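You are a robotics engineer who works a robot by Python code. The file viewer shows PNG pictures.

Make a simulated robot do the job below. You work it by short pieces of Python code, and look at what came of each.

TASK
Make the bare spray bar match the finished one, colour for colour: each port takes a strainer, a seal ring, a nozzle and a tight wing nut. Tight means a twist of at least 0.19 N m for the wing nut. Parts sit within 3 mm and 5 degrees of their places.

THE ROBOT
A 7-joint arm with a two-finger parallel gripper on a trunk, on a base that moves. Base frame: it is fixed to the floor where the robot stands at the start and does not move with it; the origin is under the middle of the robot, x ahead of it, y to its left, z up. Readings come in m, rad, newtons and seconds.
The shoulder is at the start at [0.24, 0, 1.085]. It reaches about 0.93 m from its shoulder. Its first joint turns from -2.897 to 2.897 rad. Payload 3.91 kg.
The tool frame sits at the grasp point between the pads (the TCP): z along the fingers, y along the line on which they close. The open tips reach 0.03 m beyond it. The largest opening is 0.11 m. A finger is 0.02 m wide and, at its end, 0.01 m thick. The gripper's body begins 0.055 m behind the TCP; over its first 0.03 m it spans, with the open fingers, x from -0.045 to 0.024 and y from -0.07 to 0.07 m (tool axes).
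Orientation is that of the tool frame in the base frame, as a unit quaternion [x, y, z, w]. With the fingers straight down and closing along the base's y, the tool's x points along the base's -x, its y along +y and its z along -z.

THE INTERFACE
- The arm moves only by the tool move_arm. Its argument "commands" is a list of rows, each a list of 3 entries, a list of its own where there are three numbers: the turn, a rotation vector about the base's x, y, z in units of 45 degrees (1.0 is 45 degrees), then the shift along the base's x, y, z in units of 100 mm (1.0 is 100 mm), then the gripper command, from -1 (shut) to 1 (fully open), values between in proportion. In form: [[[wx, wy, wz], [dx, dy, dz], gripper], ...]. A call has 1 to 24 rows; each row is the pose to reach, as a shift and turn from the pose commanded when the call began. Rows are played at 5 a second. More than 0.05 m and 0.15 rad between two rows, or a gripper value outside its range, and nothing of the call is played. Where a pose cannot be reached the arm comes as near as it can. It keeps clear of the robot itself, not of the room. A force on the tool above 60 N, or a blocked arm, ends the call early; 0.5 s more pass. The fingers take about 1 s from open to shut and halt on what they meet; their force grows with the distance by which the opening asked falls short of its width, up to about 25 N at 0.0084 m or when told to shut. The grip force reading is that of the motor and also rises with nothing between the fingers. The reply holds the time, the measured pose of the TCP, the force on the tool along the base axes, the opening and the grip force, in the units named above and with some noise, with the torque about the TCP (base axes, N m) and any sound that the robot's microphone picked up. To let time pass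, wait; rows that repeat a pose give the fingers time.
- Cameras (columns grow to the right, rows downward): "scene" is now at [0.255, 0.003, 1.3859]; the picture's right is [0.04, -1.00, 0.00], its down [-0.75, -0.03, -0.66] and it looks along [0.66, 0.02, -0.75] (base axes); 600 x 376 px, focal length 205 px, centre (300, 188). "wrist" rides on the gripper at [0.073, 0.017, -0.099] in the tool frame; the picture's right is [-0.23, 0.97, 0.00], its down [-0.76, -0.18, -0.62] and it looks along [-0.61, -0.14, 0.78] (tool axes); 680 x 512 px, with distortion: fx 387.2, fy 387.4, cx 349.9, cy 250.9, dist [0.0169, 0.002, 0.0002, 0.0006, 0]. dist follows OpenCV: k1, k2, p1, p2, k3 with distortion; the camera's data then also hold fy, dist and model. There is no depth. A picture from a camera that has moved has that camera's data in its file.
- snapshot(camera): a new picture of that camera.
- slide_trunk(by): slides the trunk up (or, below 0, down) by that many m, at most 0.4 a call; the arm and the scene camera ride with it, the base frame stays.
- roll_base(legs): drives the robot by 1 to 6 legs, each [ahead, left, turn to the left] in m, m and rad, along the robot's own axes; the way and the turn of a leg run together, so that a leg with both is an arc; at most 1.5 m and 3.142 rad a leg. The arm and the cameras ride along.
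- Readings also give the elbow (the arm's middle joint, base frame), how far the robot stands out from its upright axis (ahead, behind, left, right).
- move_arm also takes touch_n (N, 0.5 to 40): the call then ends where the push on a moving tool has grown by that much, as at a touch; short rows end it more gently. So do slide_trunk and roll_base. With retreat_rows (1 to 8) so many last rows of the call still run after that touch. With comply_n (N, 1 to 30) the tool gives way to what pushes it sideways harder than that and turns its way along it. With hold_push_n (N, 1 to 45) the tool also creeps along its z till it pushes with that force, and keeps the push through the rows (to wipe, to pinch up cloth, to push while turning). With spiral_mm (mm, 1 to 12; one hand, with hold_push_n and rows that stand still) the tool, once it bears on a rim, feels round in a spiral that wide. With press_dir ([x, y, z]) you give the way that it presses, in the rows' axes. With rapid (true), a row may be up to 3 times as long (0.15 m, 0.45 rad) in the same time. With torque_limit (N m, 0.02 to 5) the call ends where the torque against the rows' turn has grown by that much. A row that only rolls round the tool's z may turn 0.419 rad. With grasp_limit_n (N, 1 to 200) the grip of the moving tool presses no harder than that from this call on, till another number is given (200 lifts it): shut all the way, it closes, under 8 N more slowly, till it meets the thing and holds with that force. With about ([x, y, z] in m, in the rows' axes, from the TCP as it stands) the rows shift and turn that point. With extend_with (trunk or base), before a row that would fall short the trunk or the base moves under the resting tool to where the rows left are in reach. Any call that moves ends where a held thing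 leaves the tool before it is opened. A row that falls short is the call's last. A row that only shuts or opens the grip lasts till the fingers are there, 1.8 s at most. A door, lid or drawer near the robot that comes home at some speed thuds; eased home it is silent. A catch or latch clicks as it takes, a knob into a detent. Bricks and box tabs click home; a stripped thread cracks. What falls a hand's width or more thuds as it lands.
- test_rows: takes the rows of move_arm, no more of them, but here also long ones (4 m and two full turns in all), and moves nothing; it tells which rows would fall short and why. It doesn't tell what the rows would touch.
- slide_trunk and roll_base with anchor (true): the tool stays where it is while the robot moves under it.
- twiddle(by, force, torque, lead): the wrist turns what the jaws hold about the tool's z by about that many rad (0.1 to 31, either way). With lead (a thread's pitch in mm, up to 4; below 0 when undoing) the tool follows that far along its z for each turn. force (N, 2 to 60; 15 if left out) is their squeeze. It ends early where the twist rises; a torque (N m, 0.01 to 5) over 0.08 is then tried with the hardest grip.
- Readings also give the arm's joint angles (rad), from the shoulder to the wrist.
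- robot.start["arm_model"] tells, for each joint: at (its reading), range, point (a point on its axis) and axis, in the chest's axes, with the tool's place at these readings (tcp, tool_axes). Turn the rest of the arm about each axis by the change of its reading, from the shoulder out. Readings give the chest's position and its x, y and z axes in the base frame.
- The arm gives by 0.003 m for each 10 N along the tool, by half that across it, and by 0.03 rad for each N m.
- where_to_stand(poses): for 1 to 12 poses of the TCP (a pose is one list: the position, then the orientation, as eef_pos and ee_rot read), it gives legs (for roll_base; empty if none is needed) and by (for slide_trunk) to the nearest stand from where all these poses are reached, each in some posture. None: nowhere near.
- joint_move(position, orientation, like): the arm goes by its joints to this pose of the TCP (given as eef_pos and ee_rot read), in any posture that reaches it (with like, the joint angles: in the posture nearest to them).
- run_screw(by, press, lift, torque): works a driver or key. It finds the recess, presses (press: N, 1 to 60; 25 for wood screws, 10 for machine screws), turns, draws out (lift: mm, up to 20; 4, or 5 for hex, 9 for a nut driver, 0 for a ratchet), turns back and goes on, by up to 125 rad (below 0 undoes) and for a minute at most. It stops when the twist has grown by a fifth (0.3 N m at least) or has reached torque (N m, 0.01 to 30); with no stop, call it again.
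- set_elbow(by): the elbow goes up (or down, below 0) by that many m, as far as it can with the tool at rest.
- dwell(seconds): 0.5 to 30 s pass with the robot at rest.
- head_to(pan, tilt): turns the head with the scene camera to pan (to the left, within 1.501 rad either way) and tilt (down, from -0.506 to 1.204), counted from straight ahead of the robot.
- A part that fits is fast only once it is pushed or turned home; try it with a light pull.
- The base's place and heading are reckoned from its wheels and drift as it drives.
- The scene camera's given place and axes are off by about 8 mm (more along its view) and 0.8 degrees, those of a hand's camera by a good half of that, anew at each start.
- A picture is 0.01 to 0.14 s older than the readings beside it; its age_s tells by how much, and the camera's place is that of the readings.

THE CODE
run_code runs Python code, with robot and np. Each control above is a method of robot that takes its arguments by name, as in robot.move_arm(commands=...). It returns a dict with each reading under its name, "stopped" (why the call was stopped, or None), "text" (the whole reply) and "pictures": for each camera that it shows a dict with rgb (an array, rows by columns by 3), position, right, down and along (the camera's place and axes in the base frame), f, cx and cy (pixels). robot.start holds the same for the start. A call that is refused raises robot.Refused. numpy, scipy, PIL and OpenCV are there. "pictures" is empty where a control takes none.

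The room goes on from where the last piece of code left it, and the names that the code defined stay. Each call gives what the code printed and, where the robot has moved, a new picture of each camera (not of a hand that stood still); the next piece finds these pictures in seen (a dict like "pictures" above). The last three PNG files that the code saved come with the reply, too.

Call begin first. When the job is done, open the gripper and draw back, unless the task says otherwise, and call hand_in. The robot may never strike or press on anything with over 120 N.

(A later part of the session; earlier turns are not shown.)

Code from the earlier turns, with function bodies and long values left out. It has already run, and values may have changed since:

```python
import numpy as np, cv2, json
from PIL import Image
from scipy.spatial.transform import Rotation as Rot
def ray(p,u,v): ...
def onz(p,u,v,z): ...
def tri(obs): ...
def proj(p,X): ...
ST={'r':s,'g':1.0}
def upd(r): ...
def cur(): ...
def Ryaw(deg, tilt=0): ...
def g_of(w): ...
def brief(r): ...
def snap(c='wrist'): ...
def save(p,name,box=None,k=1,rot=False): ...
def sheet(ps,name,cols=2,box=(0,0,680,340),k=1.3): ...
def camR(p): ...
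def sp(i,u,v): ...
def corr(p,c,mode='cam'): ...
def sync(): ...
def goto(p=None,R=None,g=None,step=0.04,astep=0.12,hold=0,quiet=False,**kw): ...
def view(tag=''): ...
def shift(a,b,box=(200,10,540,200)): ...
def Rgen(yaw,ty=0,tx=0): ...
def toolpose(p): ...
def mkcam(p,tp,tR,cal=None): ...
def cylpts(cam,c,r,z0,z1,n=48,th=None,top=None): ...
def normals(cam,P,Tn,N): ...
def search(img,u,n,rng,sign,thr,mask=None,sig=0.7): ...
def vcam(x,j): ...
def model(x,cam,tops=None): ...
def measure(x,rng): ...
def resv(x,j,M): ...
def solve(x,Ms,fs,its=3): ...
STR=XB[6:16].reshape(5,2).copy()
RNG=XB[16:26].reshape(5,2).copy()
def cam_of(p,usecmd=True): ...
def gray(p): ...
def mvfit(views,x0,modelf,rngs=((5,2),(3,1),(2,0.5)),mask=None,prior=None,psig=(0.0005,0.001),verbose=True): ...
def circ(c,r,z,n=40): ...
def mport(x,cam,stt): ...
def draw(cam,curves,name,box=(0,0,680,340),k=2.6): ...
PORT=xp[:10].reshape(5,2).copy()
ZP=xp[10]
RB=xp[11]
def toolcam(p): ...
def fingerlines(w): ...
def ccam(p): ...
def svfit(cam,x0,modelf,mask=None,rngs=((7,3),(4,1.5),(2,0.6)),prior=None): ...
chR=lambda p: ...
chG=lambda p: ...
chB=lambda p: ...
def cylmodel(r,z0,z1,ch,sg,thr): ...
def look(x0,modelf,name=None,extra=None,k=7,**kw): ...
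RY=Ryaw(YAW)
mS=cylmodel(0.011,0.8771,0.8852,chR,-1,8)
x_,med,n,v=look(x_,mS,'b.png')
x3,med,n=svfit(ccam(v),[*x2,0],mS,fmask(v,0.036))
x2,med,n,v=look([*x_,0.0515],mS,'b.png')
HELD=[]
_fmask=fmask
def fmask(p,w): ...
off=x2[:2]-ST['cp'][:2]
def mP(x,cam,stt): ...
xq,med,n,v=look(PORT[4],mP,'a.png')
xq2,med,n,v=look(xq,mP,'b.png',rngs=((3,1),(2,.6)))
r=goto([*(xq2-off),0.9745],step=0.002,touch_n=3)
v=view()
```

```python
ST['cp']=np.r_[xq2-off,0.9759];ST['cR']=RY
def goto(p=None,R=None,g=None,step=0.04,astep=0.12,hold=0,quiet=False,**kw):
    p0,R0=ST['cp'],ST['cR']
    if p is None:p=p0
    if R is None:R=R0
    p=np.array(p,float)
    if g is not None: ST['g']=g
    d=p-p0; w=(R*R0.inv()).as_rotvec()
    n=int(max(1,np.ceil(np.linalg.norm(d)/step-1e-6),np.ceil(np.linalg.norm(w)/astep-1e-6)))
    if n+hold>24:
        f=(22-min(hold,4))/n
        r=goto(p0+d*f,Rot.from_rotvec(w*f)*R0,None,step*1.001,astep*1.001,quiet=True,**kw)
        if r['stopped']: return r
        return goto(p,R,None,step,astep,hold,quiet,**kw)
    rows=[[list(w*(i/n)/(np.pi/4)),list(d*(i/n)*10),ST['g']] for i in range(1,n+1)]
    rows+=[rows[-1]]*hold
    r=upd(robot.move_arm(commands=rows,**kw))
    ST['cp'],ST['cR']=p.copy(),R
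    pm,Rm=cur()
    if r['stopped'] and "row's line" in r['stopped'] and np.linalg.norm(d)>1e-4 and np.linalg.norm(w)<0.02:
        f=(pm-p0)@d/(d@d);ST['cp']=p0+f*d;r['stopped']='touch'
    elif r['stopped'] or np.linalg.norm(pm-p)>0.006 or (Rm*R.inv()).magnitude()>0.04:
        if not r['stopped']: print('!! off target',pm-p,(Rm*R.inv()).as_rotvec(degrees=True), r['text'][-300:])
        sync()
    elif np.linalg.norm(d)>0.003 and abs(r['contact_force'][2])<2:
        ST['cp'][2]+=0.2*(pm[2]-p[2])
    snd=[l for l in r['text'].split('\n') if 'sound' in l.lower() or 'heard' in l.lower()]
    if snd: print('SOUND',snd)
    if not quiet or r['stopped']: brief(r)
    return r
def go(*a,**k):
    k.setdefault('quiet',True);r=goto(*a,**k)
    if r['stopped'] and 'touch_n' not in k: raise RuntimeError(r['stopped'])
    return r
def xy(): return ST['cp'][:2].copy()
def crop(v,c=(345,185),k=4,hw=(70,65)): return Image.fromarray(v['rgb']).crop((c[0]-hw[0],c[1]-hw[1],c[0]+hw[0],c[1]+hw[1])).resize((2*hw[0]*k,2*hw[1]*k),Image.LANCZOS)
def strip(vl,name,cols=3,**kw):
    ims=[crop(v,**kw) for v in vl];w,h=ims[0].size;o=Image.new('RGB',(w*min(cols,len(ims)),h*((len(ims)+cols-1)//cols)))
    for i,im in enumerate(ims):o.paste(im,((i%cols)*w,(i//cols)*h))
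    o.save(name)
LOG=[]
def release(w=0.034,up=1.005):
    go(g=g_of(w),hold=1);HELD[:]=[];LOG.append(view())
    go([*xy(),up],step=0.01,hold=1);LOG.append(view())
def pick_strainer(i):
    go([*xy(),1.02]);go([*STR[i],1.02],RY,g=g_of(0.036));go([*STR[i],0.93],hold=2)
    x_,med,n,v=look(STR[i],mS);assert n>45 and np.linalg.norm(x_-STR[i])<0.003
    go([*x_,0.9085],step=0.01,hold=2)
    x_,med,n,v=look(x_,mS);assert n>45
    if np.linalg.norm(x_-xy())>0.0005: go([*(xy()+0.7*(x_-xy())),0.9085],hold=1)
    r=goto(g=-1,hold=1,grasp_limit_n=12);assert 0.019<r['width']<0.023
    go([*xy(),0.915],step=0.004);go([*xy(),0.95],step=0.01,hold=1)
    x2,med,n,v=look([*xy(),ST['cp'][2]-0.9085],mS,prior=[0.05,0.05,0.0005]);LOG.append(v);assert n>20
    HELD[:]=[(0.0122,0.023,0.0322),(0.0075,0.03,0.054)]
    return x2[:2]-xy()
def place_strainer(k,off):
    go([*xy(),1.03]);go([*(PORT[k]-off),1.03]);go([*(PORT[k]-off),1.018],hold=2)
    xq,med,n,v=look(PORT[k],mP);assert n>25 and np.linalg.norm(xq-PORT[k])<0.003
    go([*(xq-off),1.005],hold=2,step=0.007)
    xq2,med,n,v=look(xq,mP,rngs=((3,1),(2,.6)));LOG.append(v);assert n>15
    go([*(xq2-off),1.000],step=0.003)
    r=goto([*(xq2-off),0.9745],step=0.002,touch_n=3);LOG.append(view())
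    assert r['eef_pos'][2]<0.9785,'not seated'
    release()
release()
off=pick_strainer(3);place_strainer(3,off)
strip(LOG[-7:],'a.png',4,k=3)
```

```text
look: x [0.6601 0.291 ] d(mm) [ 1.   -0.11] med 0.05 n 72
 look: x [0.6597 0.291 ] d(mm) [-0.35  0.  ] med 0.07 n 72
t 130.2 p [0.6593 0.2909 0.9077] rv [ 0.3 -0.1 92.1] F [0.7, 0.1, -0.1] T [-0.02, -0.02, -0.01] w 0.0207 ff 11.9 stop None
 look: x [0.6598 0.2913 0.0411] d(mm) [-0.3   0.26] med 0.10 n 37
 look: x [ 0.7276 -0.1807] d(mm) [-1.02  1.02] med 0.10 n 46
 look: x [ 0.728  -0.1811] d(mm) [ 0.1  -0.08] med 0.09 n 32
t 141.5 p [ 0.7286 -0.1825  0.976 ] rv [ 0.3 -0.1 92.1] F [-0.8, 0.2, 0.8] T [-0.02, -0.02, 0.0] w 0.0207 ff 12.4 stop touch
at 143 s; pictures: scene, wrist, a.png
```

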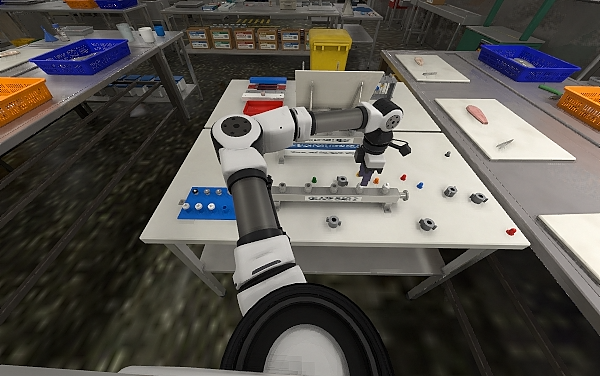

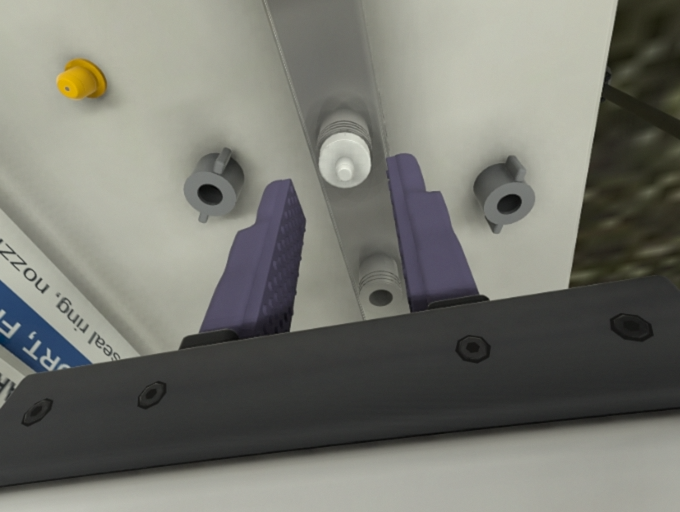

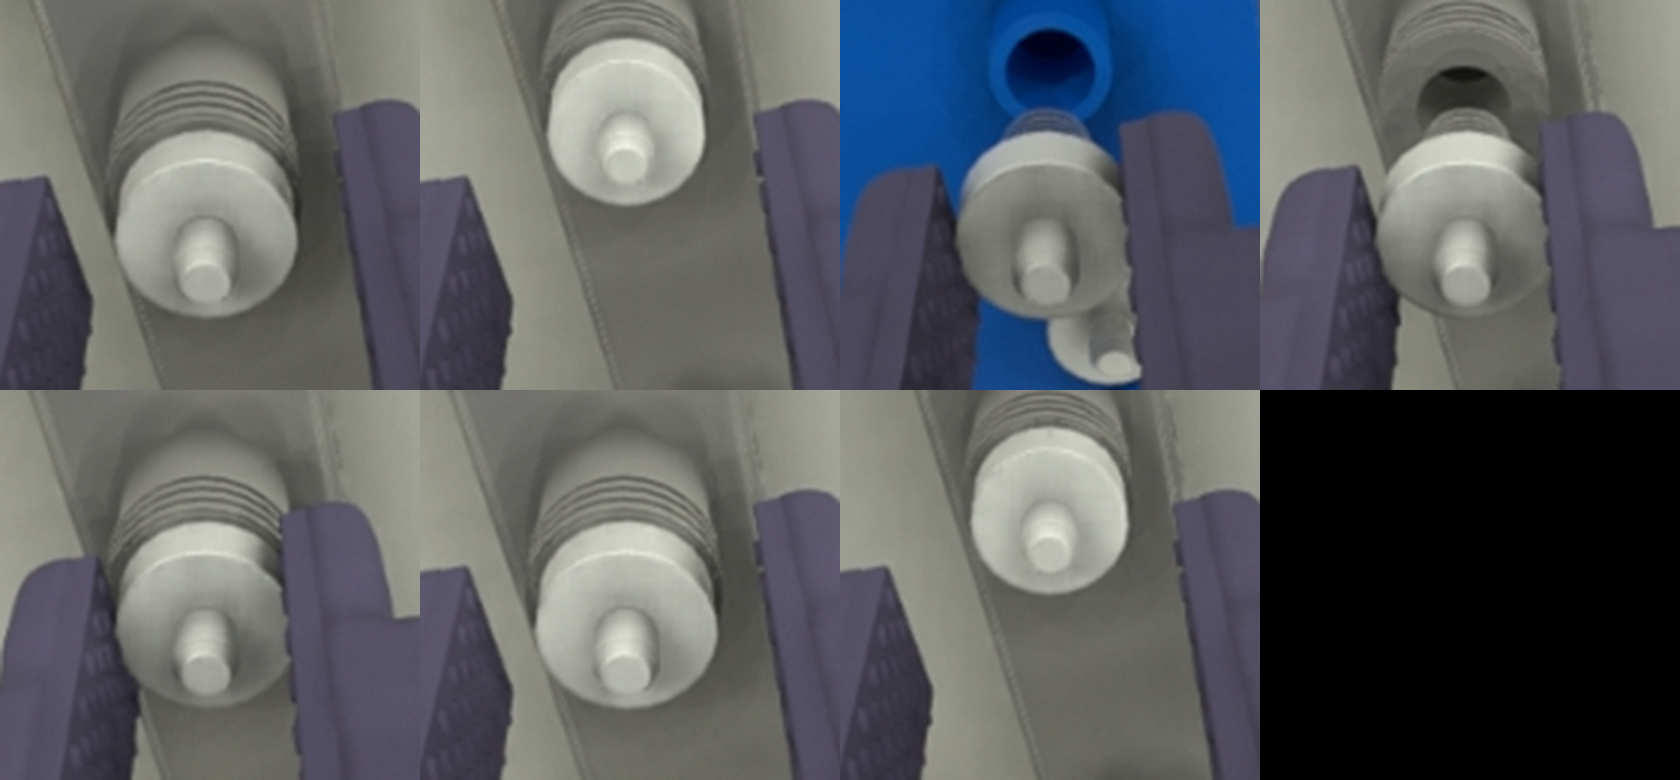

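```python
for i in(2,1,0):
    off=pick_strainer(i);place_strainer(i,off)
strip(LOG[-15:],'a.png',5,k=2)
```

```text
look: x [0.6573 0.3367] d(mm) [0.06 0.6 ] med 0.05 n 72
 look: x [0.6572 0.3367] d(mm) [-0.04 -0.04] med 0.09 n 72
t 151.2 p [0.6565 0.3366 0.9077] rv [ 0.3 -0.  92.1] F [-0.2, 0.3, -0.4] T [0.03, 0.01, 0.01] w 0.0207 ff 11.9 stop None
 look: x [0.657  0.3369 0.0413] d(mm) [-0.29  0.23] med 0.10 n 36
 look: x [ 0.7245 -0.0907] d(mm) [-0.48  1.05] med 0.06 n 44
 look: x [ 0.7239 -0.0909] d(mm) [-0.86  0.06] med 0.07 n 31
t 162.3 p [ 0.7242 -0.0903  0.9768] rv [ 0.3 -0.  92.1] F [0.5, -0.1, 0.3] T [0.03, -0.01, 0.01] w 0.0207 ff 11.7 stop touch
 look: x [0.6546 0.3816] d(mm) [-0.71  0.53] med 0.13 n 72
 look: x [0.6544 0.3809] d(mm) [-0.28 -0.72] med 0.07 n 72
t 172.1 p [0.6559 0.3825 0.9082] rv [ 0.1  0.3 92.3] F [1.1, 0.4, -0.7] T [-0.01, -0.03, 0.02] w 0.0214 ff 12.4 stop None
 look: x [0.6541 0.3804 0.041 ] d(mm) [-0.33 -0.63] med 0.09 n 34
 look: x [ 0.7214 -0.0016] d(mm) [ 0.17 -0.6 ] med 0.04 n 47
 look: x [ 0.7212 -0.0014] d(mm) [-0.59 -0.44] med 0.08 n 34
t 182.6 p [ 0.7229 -0.0009  0.9772] rv [ 0.1  0.1 92.3] F [0.3, -0.1, 2.8] T [0.02, 0.0, 0.0] w 0.0214 ff 13.0 stop None
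 look: x [0.6527 0.4263] d(mm) [-0.8   0.31] med 0.09 n 72
 look: x [0.6534 0.4265] d(mm) [0.65 0.19] med 0.12 n 72
t 192.8 p [0.6546 0.4259 0.908 ] rv [ 0.4 -0.  92.3] F [-0.6, 0.5, -0.7] T [0.0, 0.02, -0.04] w 0.0212 ff 12.2 stop None
 look: x [0.6528 0.4268 0.0416] d(mm) [-0.32  0.37] med 0.11 n 24
 look: x [0.717  0.0889] d(mm) [-0.46  0.89] med 0.05 n 45
 look: x [0.7169 0.0888] d(mm) [-0.5   0.23] med 0.06 n 31
t 203.4 p [0.7185 0.0879 0.9755] rv [ 0.4 -0.  92.3] F [0.3, -0.4, 0.4] T [0.01, 0.02, 0.02] w 0.0212 ff 11.5 stop touch
at 205 s; pictures: scene, wrist, a.png
```

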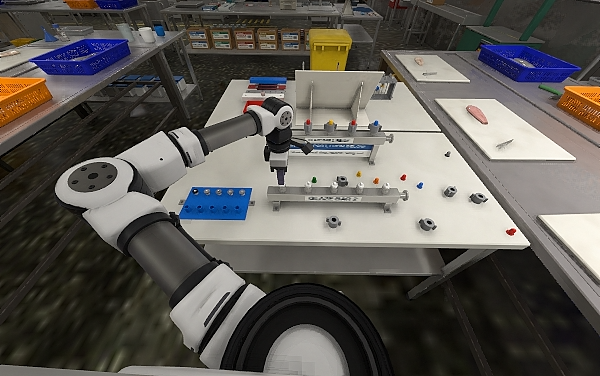

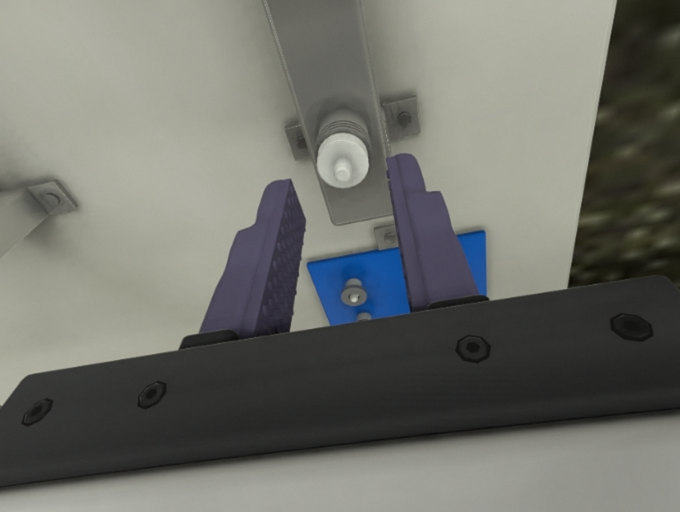

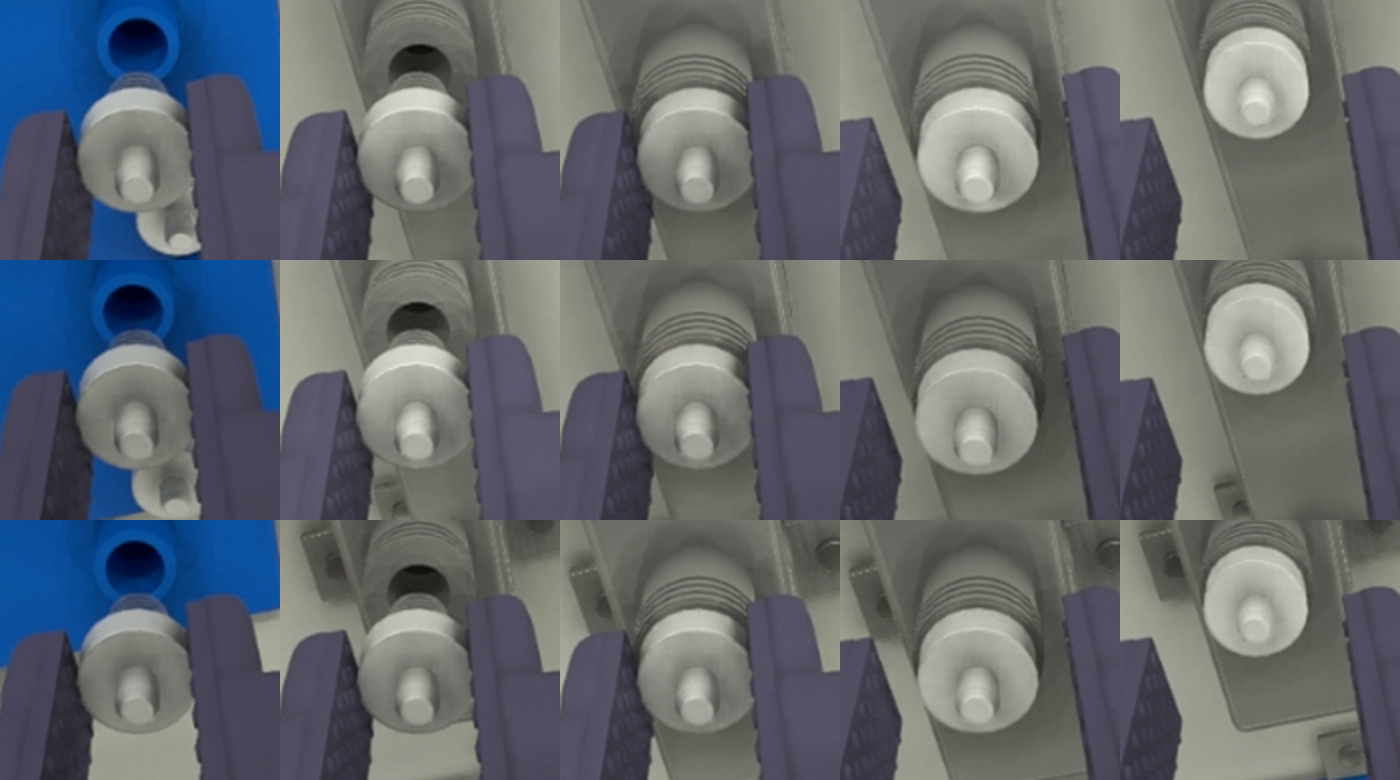

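```python
chBR=lambda p:(lambda a:100*(a[...,2]-a[...,0])/(a[...,2]+a[...,0]+40))(p['rgb'].astype(np.float32))
mR=cylmodel(0.011,0.8672,0.8712,chBR,1,4)
i=4
go([*xy(),1.02]);go([*RNG[i],1.02],RY,g=g_of(0.036));go([*RNG[i],0.92],hold=2)
x_,med,n,v=look(RNG[i],mR)
go([*x_,0.8975],step=0.01,hold=2)
x_,med,n,v=look(x_,mR,'a.png',extra=[circ(x_,0.0045,0.8712)[0],circ(x_,0.011,0.8712)[0]])
print(svfit(ccam(v),[*x_,0],mR,fmask(v,0.036)))
```

```text
look: x [0.7402 0.2499] d(mm) [-0.63  0.38] med 0.19 n 63
 look: x [0.7404 0.2498] d(mm) [ 0.2  -0.04] med 0.26 n 58
(array([0.7403, 0.2491, 0.0011]), 0.13154838249133233, 57)
at 210 s; pictures: scene, wrist, a.png
```

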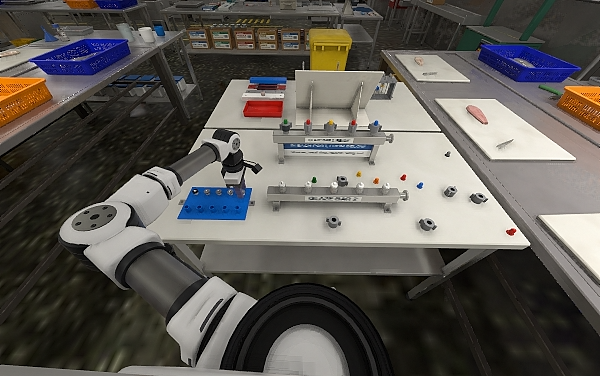

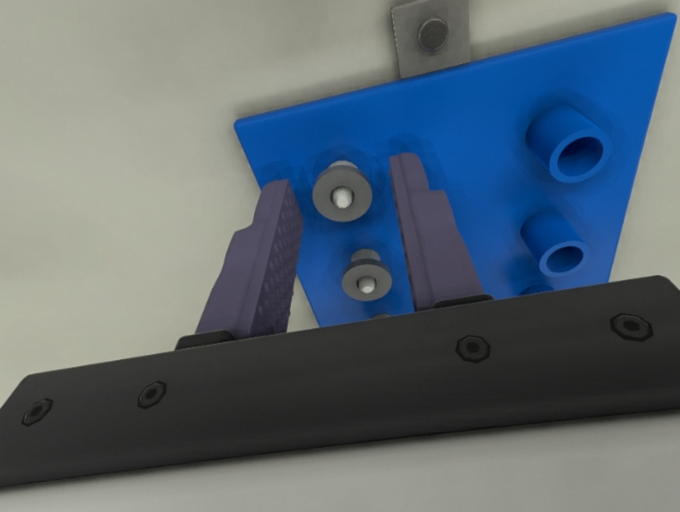

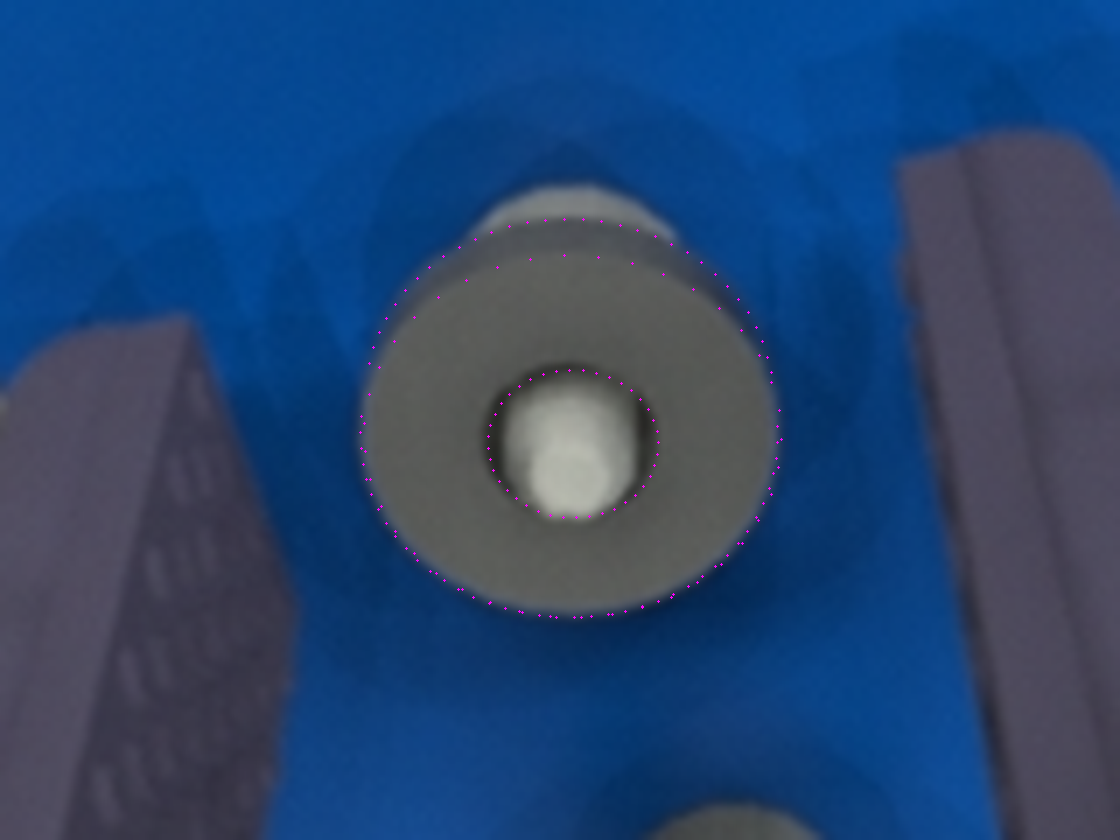

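```python
def ringtop(z):
    def f(x,cam,stt):
        zz=z+(x[2] if len(x)>2 else 0)
        return [(*circ(x,0.011,zz,72),chBR,1,4)],None
    return f
go([*xy(),0.8970],hold=1)
r=goto(g=-1,hold=1,grasp_limit_n=10)
v0=view()
go([*xy(),0.905],step=0.003);r=goto([*xy(),0.93],step=0.01,hold=1)
x2,med,n,v=look([*xy(),ST['cp'][2]-0.897],mR,'a.png',prior=[0.05,0.05,0.0005])
strip([v0,v],'b.png',k=6)
```

```text
t 211.8 p [0.7399 0.2486 0.8974] rv [ 0.1 -0.  92.3] F [0.7, 0.4, -0.1] T [-0.02, 0.0, -0.03] w 0.0213 ff 8.6 stop None
t 213.8 p [0.7414 0.2504 0.9301] rv [ 0.1 -0.  92.3] F [-0.8, -0.1, 0.6] T [-0.01, 0.01, 0.0] w 0.0213 ff 8.8 stop None
 look: x [0.74   0.25   0.0327] d(mm) [-0.22  0.17] med 0.41 n 30
at 214 s; pictures: scene, wrist, a.png, b.png
```

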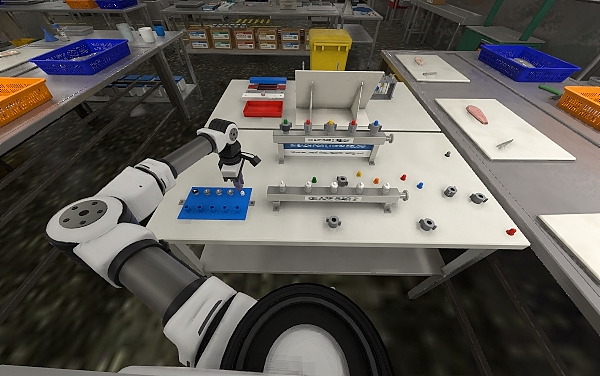

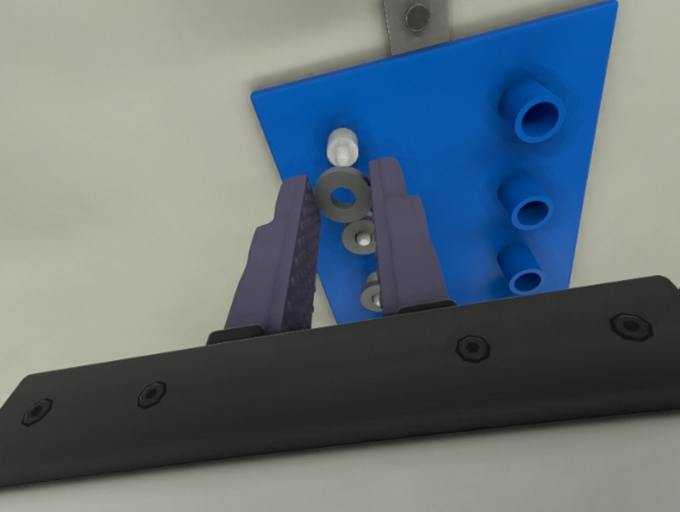

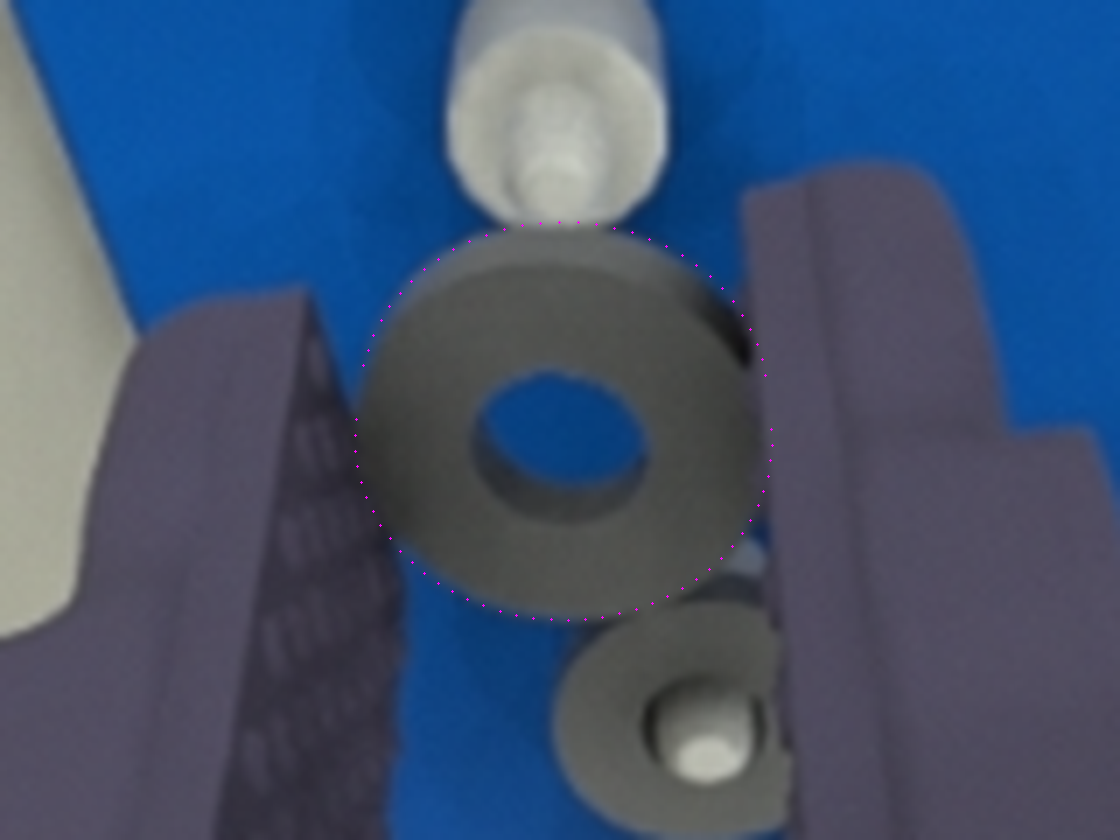

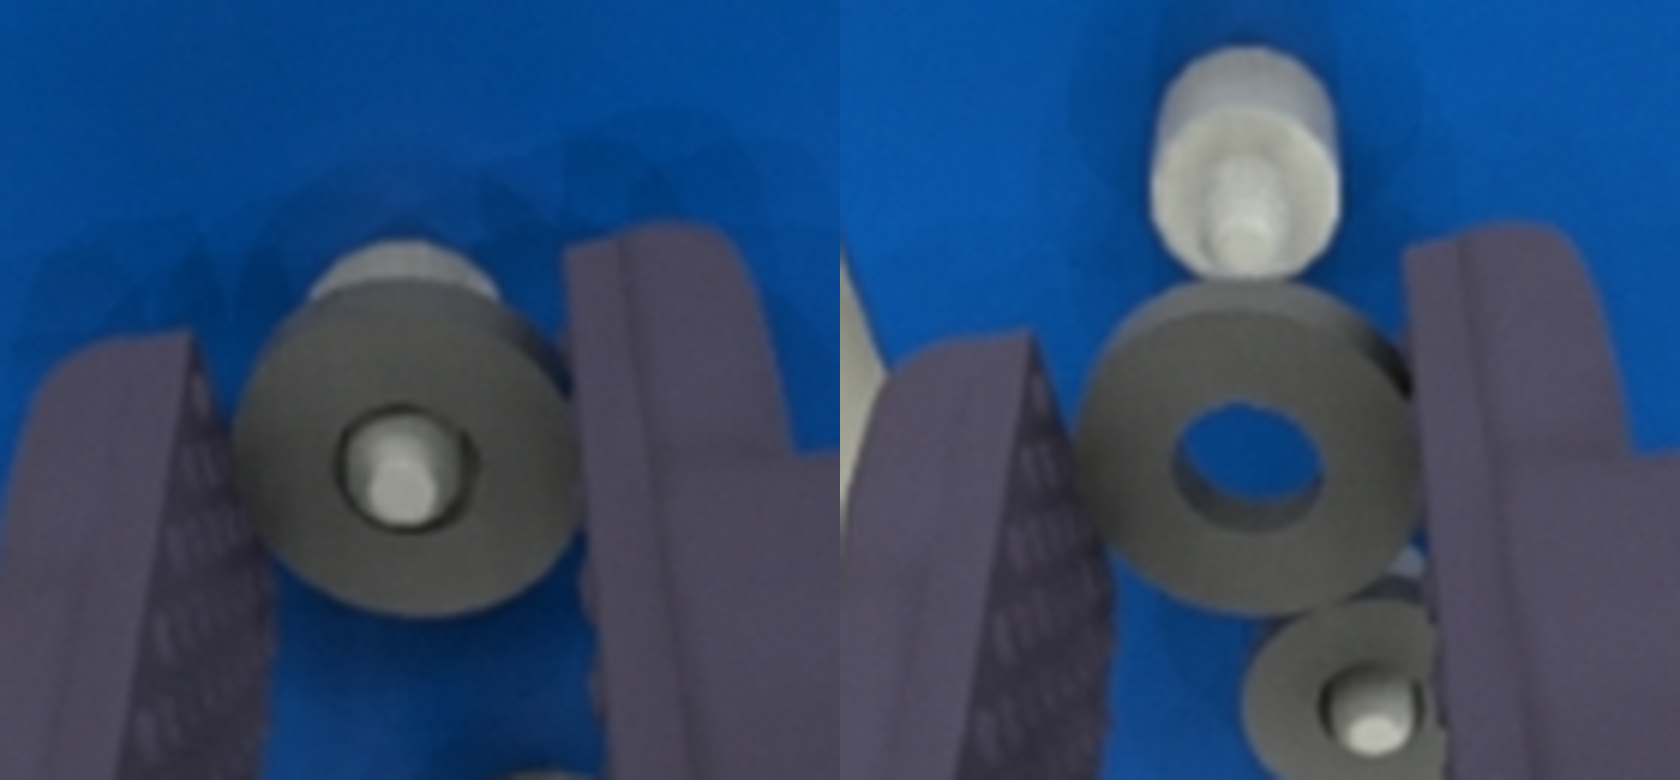

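```python
def ringpose(x,cam,stt,ri=0.0046,t=0.004):
    # x: centre of top face (tool frame), tilts
    Rr=Rot.from_rotvec([x[3],x[4],0]);o=Rr.inv().apply(cam['position']-x[:3])
    th=np.arange(72)*2*np.pi/72;N=np.c_[np.cos(th),np.sin(th),0*th];Tn=np.c_[-N[:,1],N[:,0],0*th]
    if stt is None: stt=(N[:,:2]@o[:2]/np.linalg.norm(o[:2]))
    near=stt>0.35;far=stt<-0.1
    f=lambda r,z,m,s,ch,sg,thr:(x[:3]+Rr.apply(r*N[m]+[0,0,z]),Rr.apply(Tn[m]),Rr.apply(s*N[m]),ch,sg,thr)
    return [f(0.011,0,far,1,chR,0,2),f(0.011,t,near,1,chR,0,2),f(0.011,0,near,1,chR,0,2),f(ri,0,stt>-2,1,chR,0,2),f(ri,t,stt<-0.4,1,chR,0,2)],stt
def fitring(v,name=None):
    c=toolcam(v);x,med,n=svfit(c,[0,0.0003,0.026,0,0],ringpose,_fmask(v,ST['r']['width']),rngs=((2.5,1.5),(2,1),(1.5,.5),(1.5,.4)),prior=[.002,.002,.001,.3,.3])
    print(' ring in hand',(x[:3]*1000).round(2),np.degrees(x[3:]).round(1),'med %.2f n %d'%(med,n))
    if name: draw(c,[a[0] for a in ringpose(x,c,None)[0]],name,(300,155,390,235),12)
    return x
xr=fitring(v,'a.png');fitring(v0)
```

```text
ring in hand [ 0.46  0.06 24.92] [-7.4  0.8] med 0.13 n 145
 ring in hand [-0.07 -0.06 25.88] [-7.6 -1.2] med 0.19 n 73
at 214 s; pictures: a.png
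```

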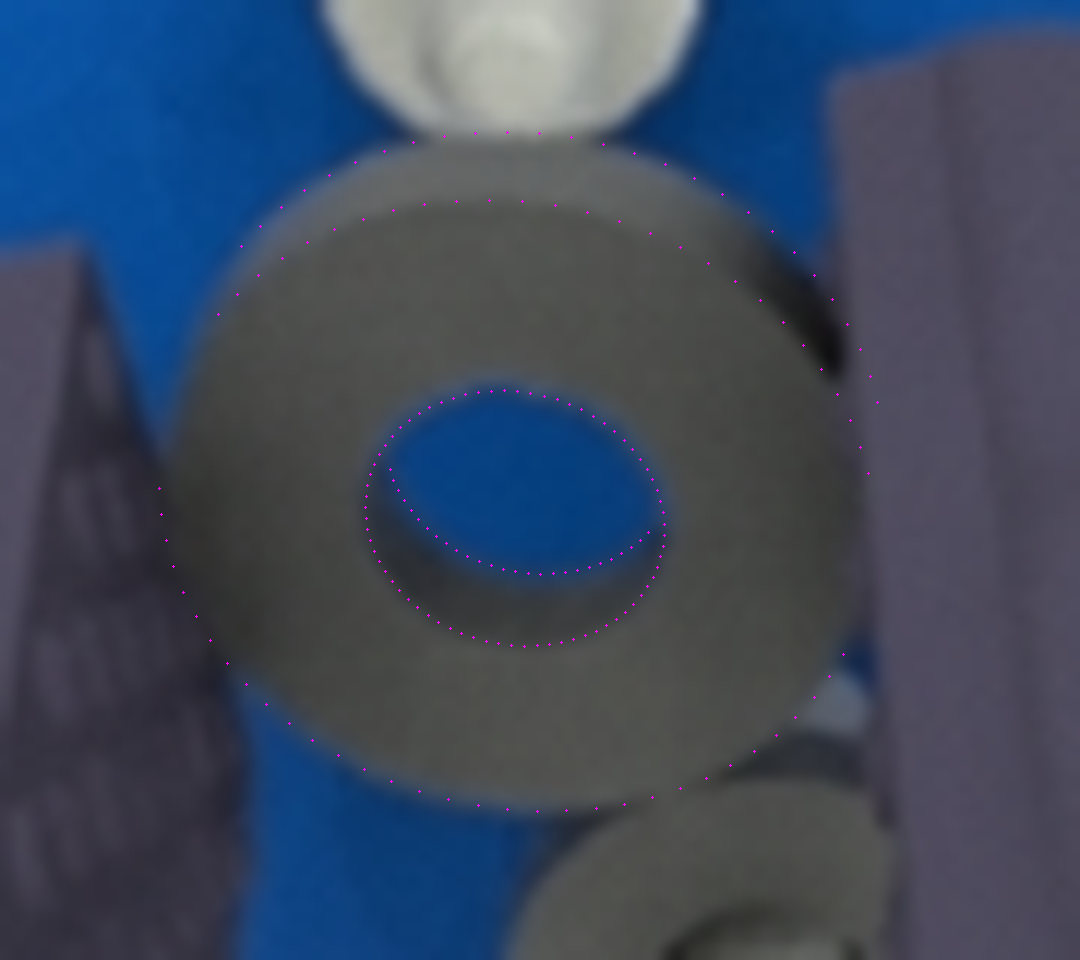

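```python
def ringoff(xr):
    c=xr[:3]+Rot.from_rotvec([xr[3],xr[4],0]).apply([0,0,0.0025]);return ST['cR'].apply([c[0],c[1],0])[:2]
off=ringoff(xr);HELD[:]=[(0.0122,0.023,0.031)]
mF=cylmodel(0.011,ZP,ZP+0.0081,gray,-1,3)
k=4
go([*xy(),1.02]);go([*(PORT[k]-off),1.02]);go([*(PORT[k]-off),1.015],hold=2)
xq,med,n,v=look(PORT[k],mF,'a.png',rngs=((4,1.5),(3,1),(2,.6)))
go([*(xq-off),0.996],hold=2,step=0.007)
xq2,med,n,v=look(xq,mF,'b.png',extra=[circ(xq,0.003,ZP+0.0161)[0]],rngs=((3,1),(2,.6)))
```

```text
look: x [ 0.7306 -0.2711] d(mm) [-1.78 -0.27] med 0.12 n 43
 look: x [ 0.7315 -0.2706] d(mm) [0.5  0.01] med 0.08 n 30
at 220 s; pictures: scene, wrist, a.png, b.png
```

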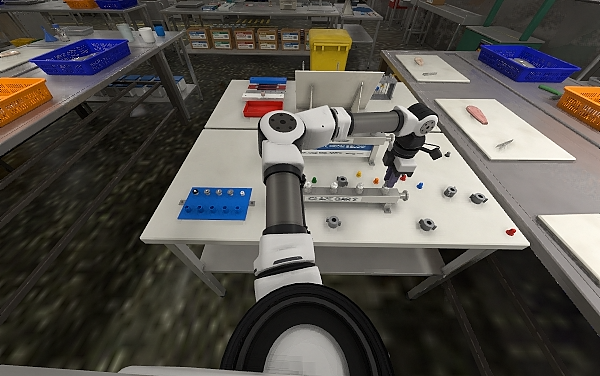

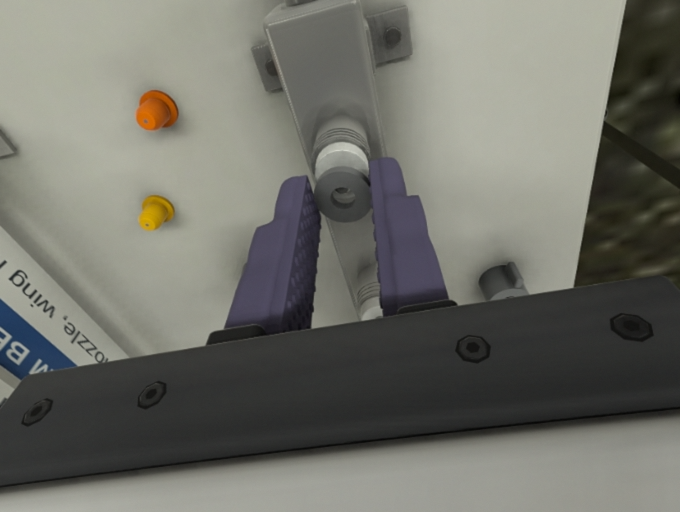

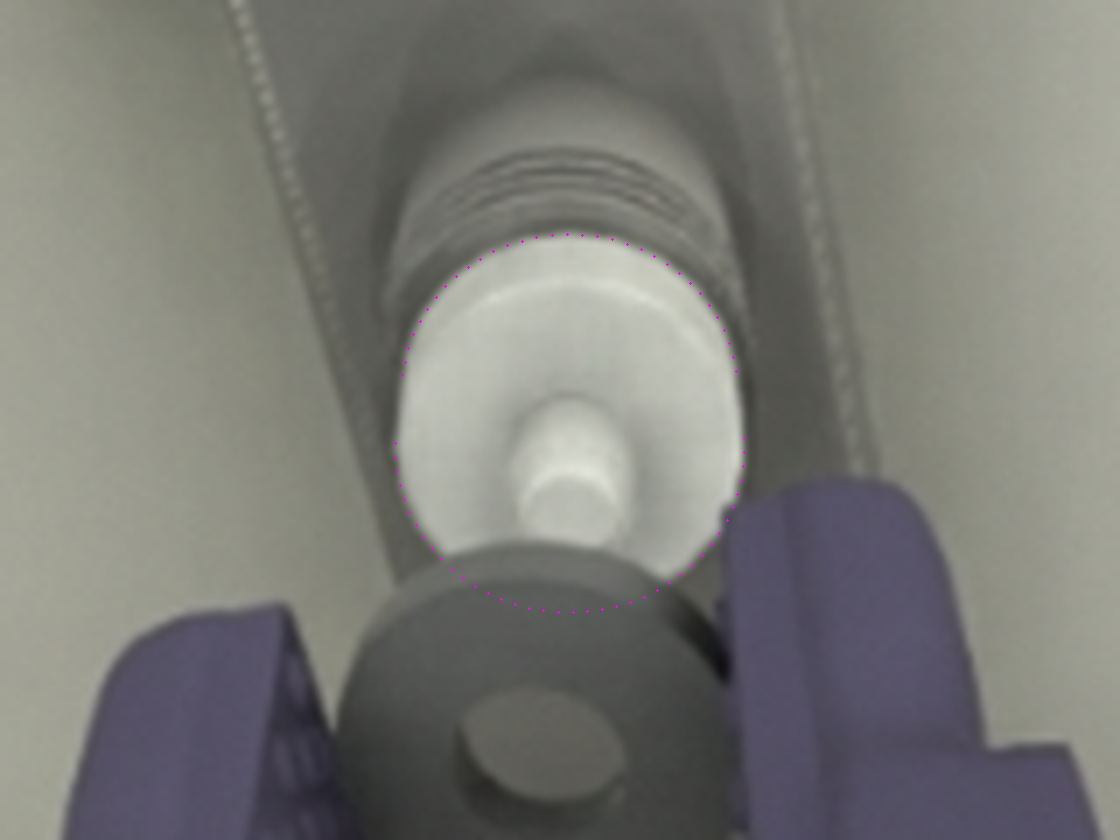

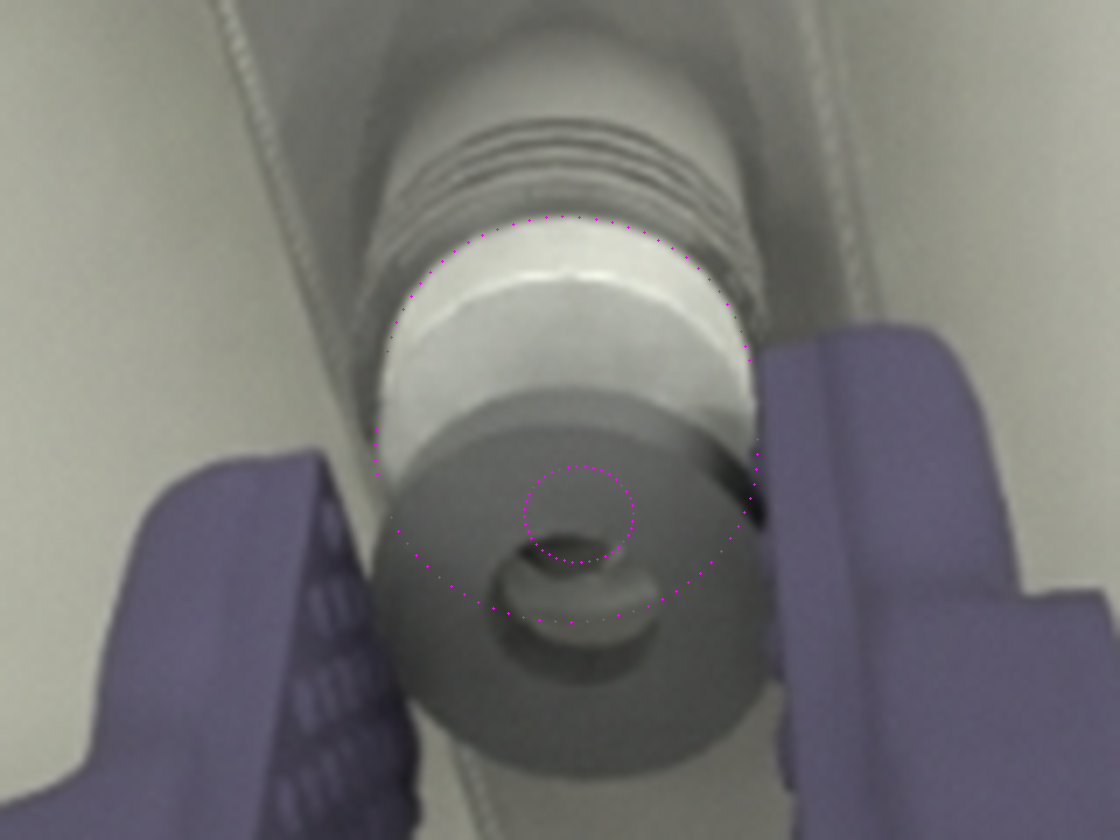

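```python
def servo(x0,modelf,off,z,tol=0.00035,its=3,gain=0.7,nmin=12,**kw):
    x=np.array(x0)
    for it in range(its+1):
        x,med,n,v=look(x,modelf,**kw);assert n>=nmin,'poor fit'
        e=x[:2]-off-xy()
        if np.linalg.norm(e)<tol or it==its: break
        go([*(xy()+gain*e),z],hold=2)
    print('  servo err',(e*1000).round(2));return x,v
xq2,v=servo(xq2,mF,off,0.9945,rngs=((3,1),(2,.6)))
r=goto([*xy(),0.9842],step=0.0015,touch_n=2.5,hold=2)
v2=view();strip([v,v2],'a.png',k=6)
```

```text
look: x [ 0.7315 -0.2706] d(mm) [0.5 0. ] med 0.09 n 30
 look: x [ 0.7309 -0.2704] d(mm) [-0.67 -0.18] med 0.07 n 29
 look: x [ 0.7308 -0.2702] d(mm) [-0.57 -0.18] med 0.05 n 29
 look: x [ 0.7315 -0.2704] d(mm) [ 0.24 -0.59] med 0.08 n 30
  servo err [ 0.6  -0.08]
t 223.9 p [ 0.7309 -0.2697  0.9838] rv [ 0.1 -0.  92.3] F [0.0, 1.1, 0.4] T [-0.04, -0.01, 0.04] w 0.0213 ff 8.6 stop None
at 224 s; pictures: scene, wrist, a.png
```

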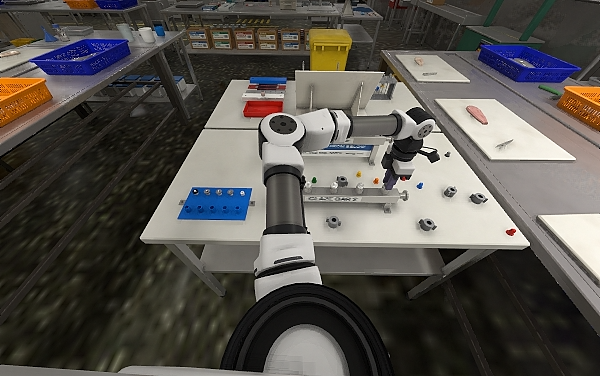

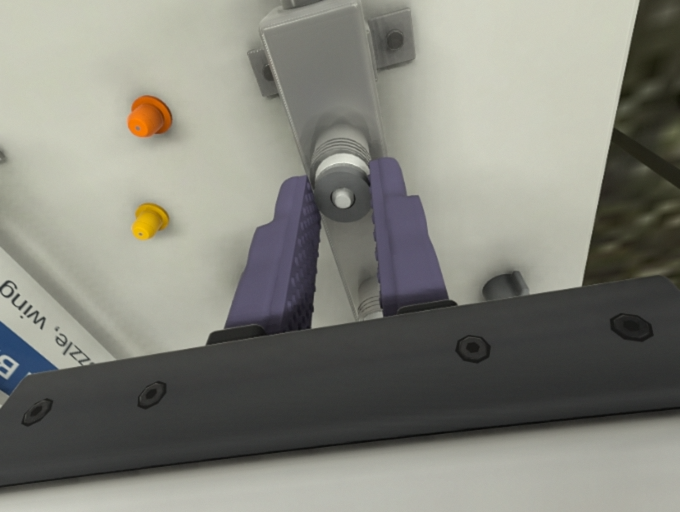

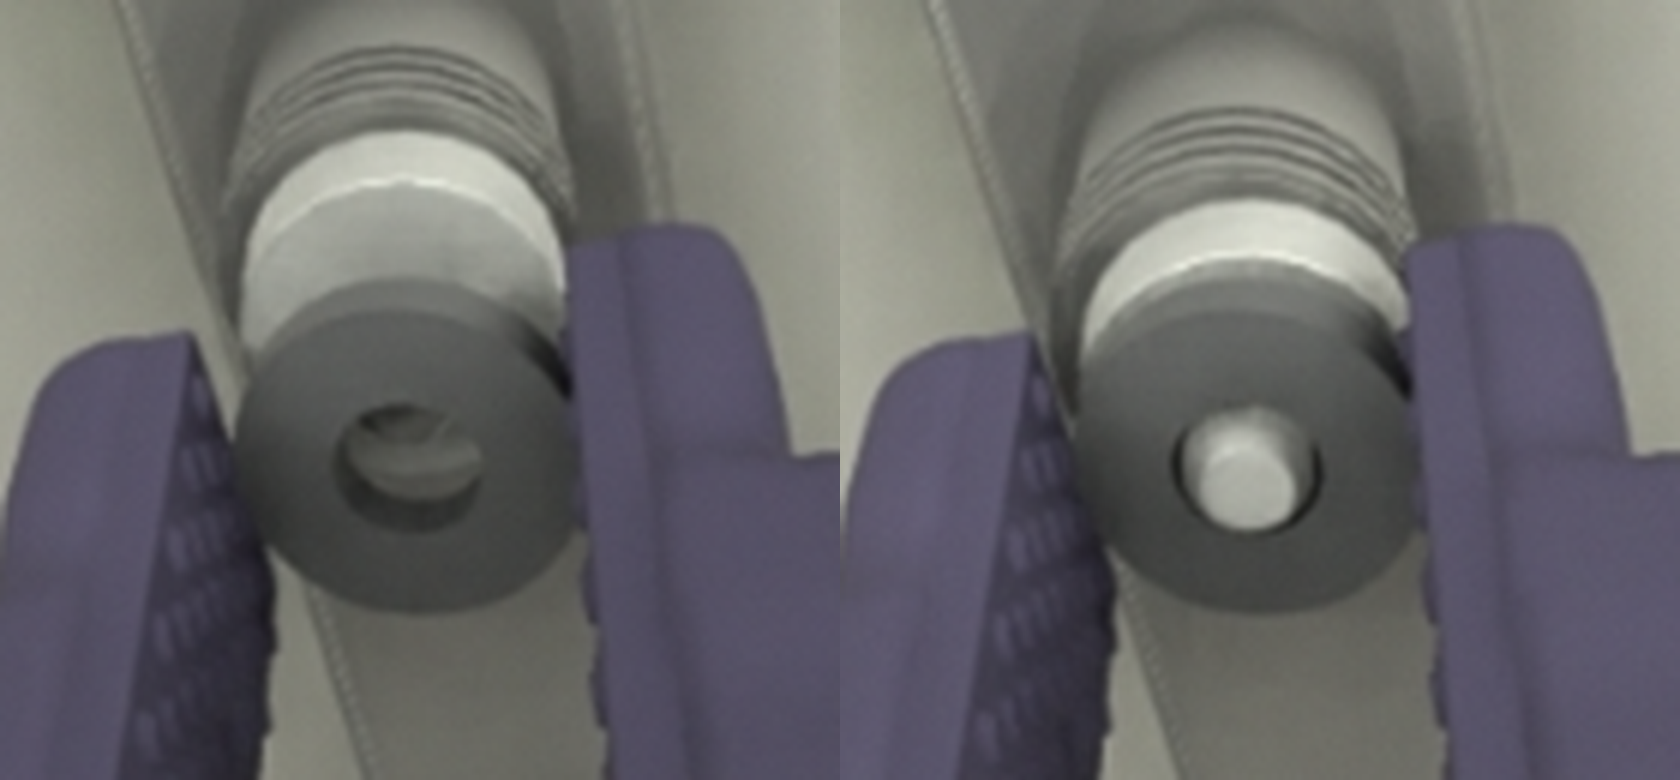

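```python
release(up=1.01)
def pick_ring(i,zg=0.8958):
    go([*xy(),1.02]);go([*RNG[i],1.02],RY,g=g_of(0.036));go([*RNG[i],0.92],hold=2)
    x_,med,n,v=look(RNG[i],mR);assert n>35 and np.linalg.norm(x_-RNG[i])<0.003
    go([*x_,zg],step=0.01,hold=2)
    x_,v=servo(x_,mR,np.array([-0.0003,0]),zg,tol=0.0005,its=2,nmin=30);LOG.append(v)
    r=goto(g=-1,hold=1,grasp_limit_n=10);assert 0.019<r['width']<0.023
    go([*xy(),0.905],step=0.003);go([*xy(),0.935],step=0.01,hold=1)
    v=view();LOG.append(v)
    c=toolcam(v);x,med,n=svfit(c,[0,0.0003,zg-0.8712,0,0],ringpose,_fmask(v,ST['r']['width']),rngs=((3,1.5),(2,1),(1.5,.5),(1.5,.4)),prior=[.002,.002,.0007,.3,.3])
    print(' ring in hand',(x[:3]*1000).round(2),np.degrees(x[3:]).round(1),'med %.2f n %d'%(med,n))
    HELD[:]=[(0.0122,x[2]-0.002,x[2]+0.006)]
    return x
xr=pick_ring(3)
strip(LOG[-4:],'a.png',4,k=3)
```

```text
look: x [0.7386 0.2941] d(mm) [-0.41 -0.34] med 0.29 n 63
 look: x [0.7392 0.2942] d(mm) [0.58 0.14] med 0.25 n 58
 look: x [0.7387 0.2944] d(mm) [-0.54  0.24] med 0.23 n 58
  servo err [-0.24  0.24]
t 234.8 p [0.7397 0.295  0.8962] rv [-0.1 -0.  92.3] F [0.1, -0.3, 0.3] T [-0.04, 0.02, 0.0] w 0.0214 ff 8.5 stop None
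 ring in hand [-0.14  0.48 23.65] [5.2 0.8] med 0.15 n 144
at 237 s; pictures: scene, wrist, a.png
```

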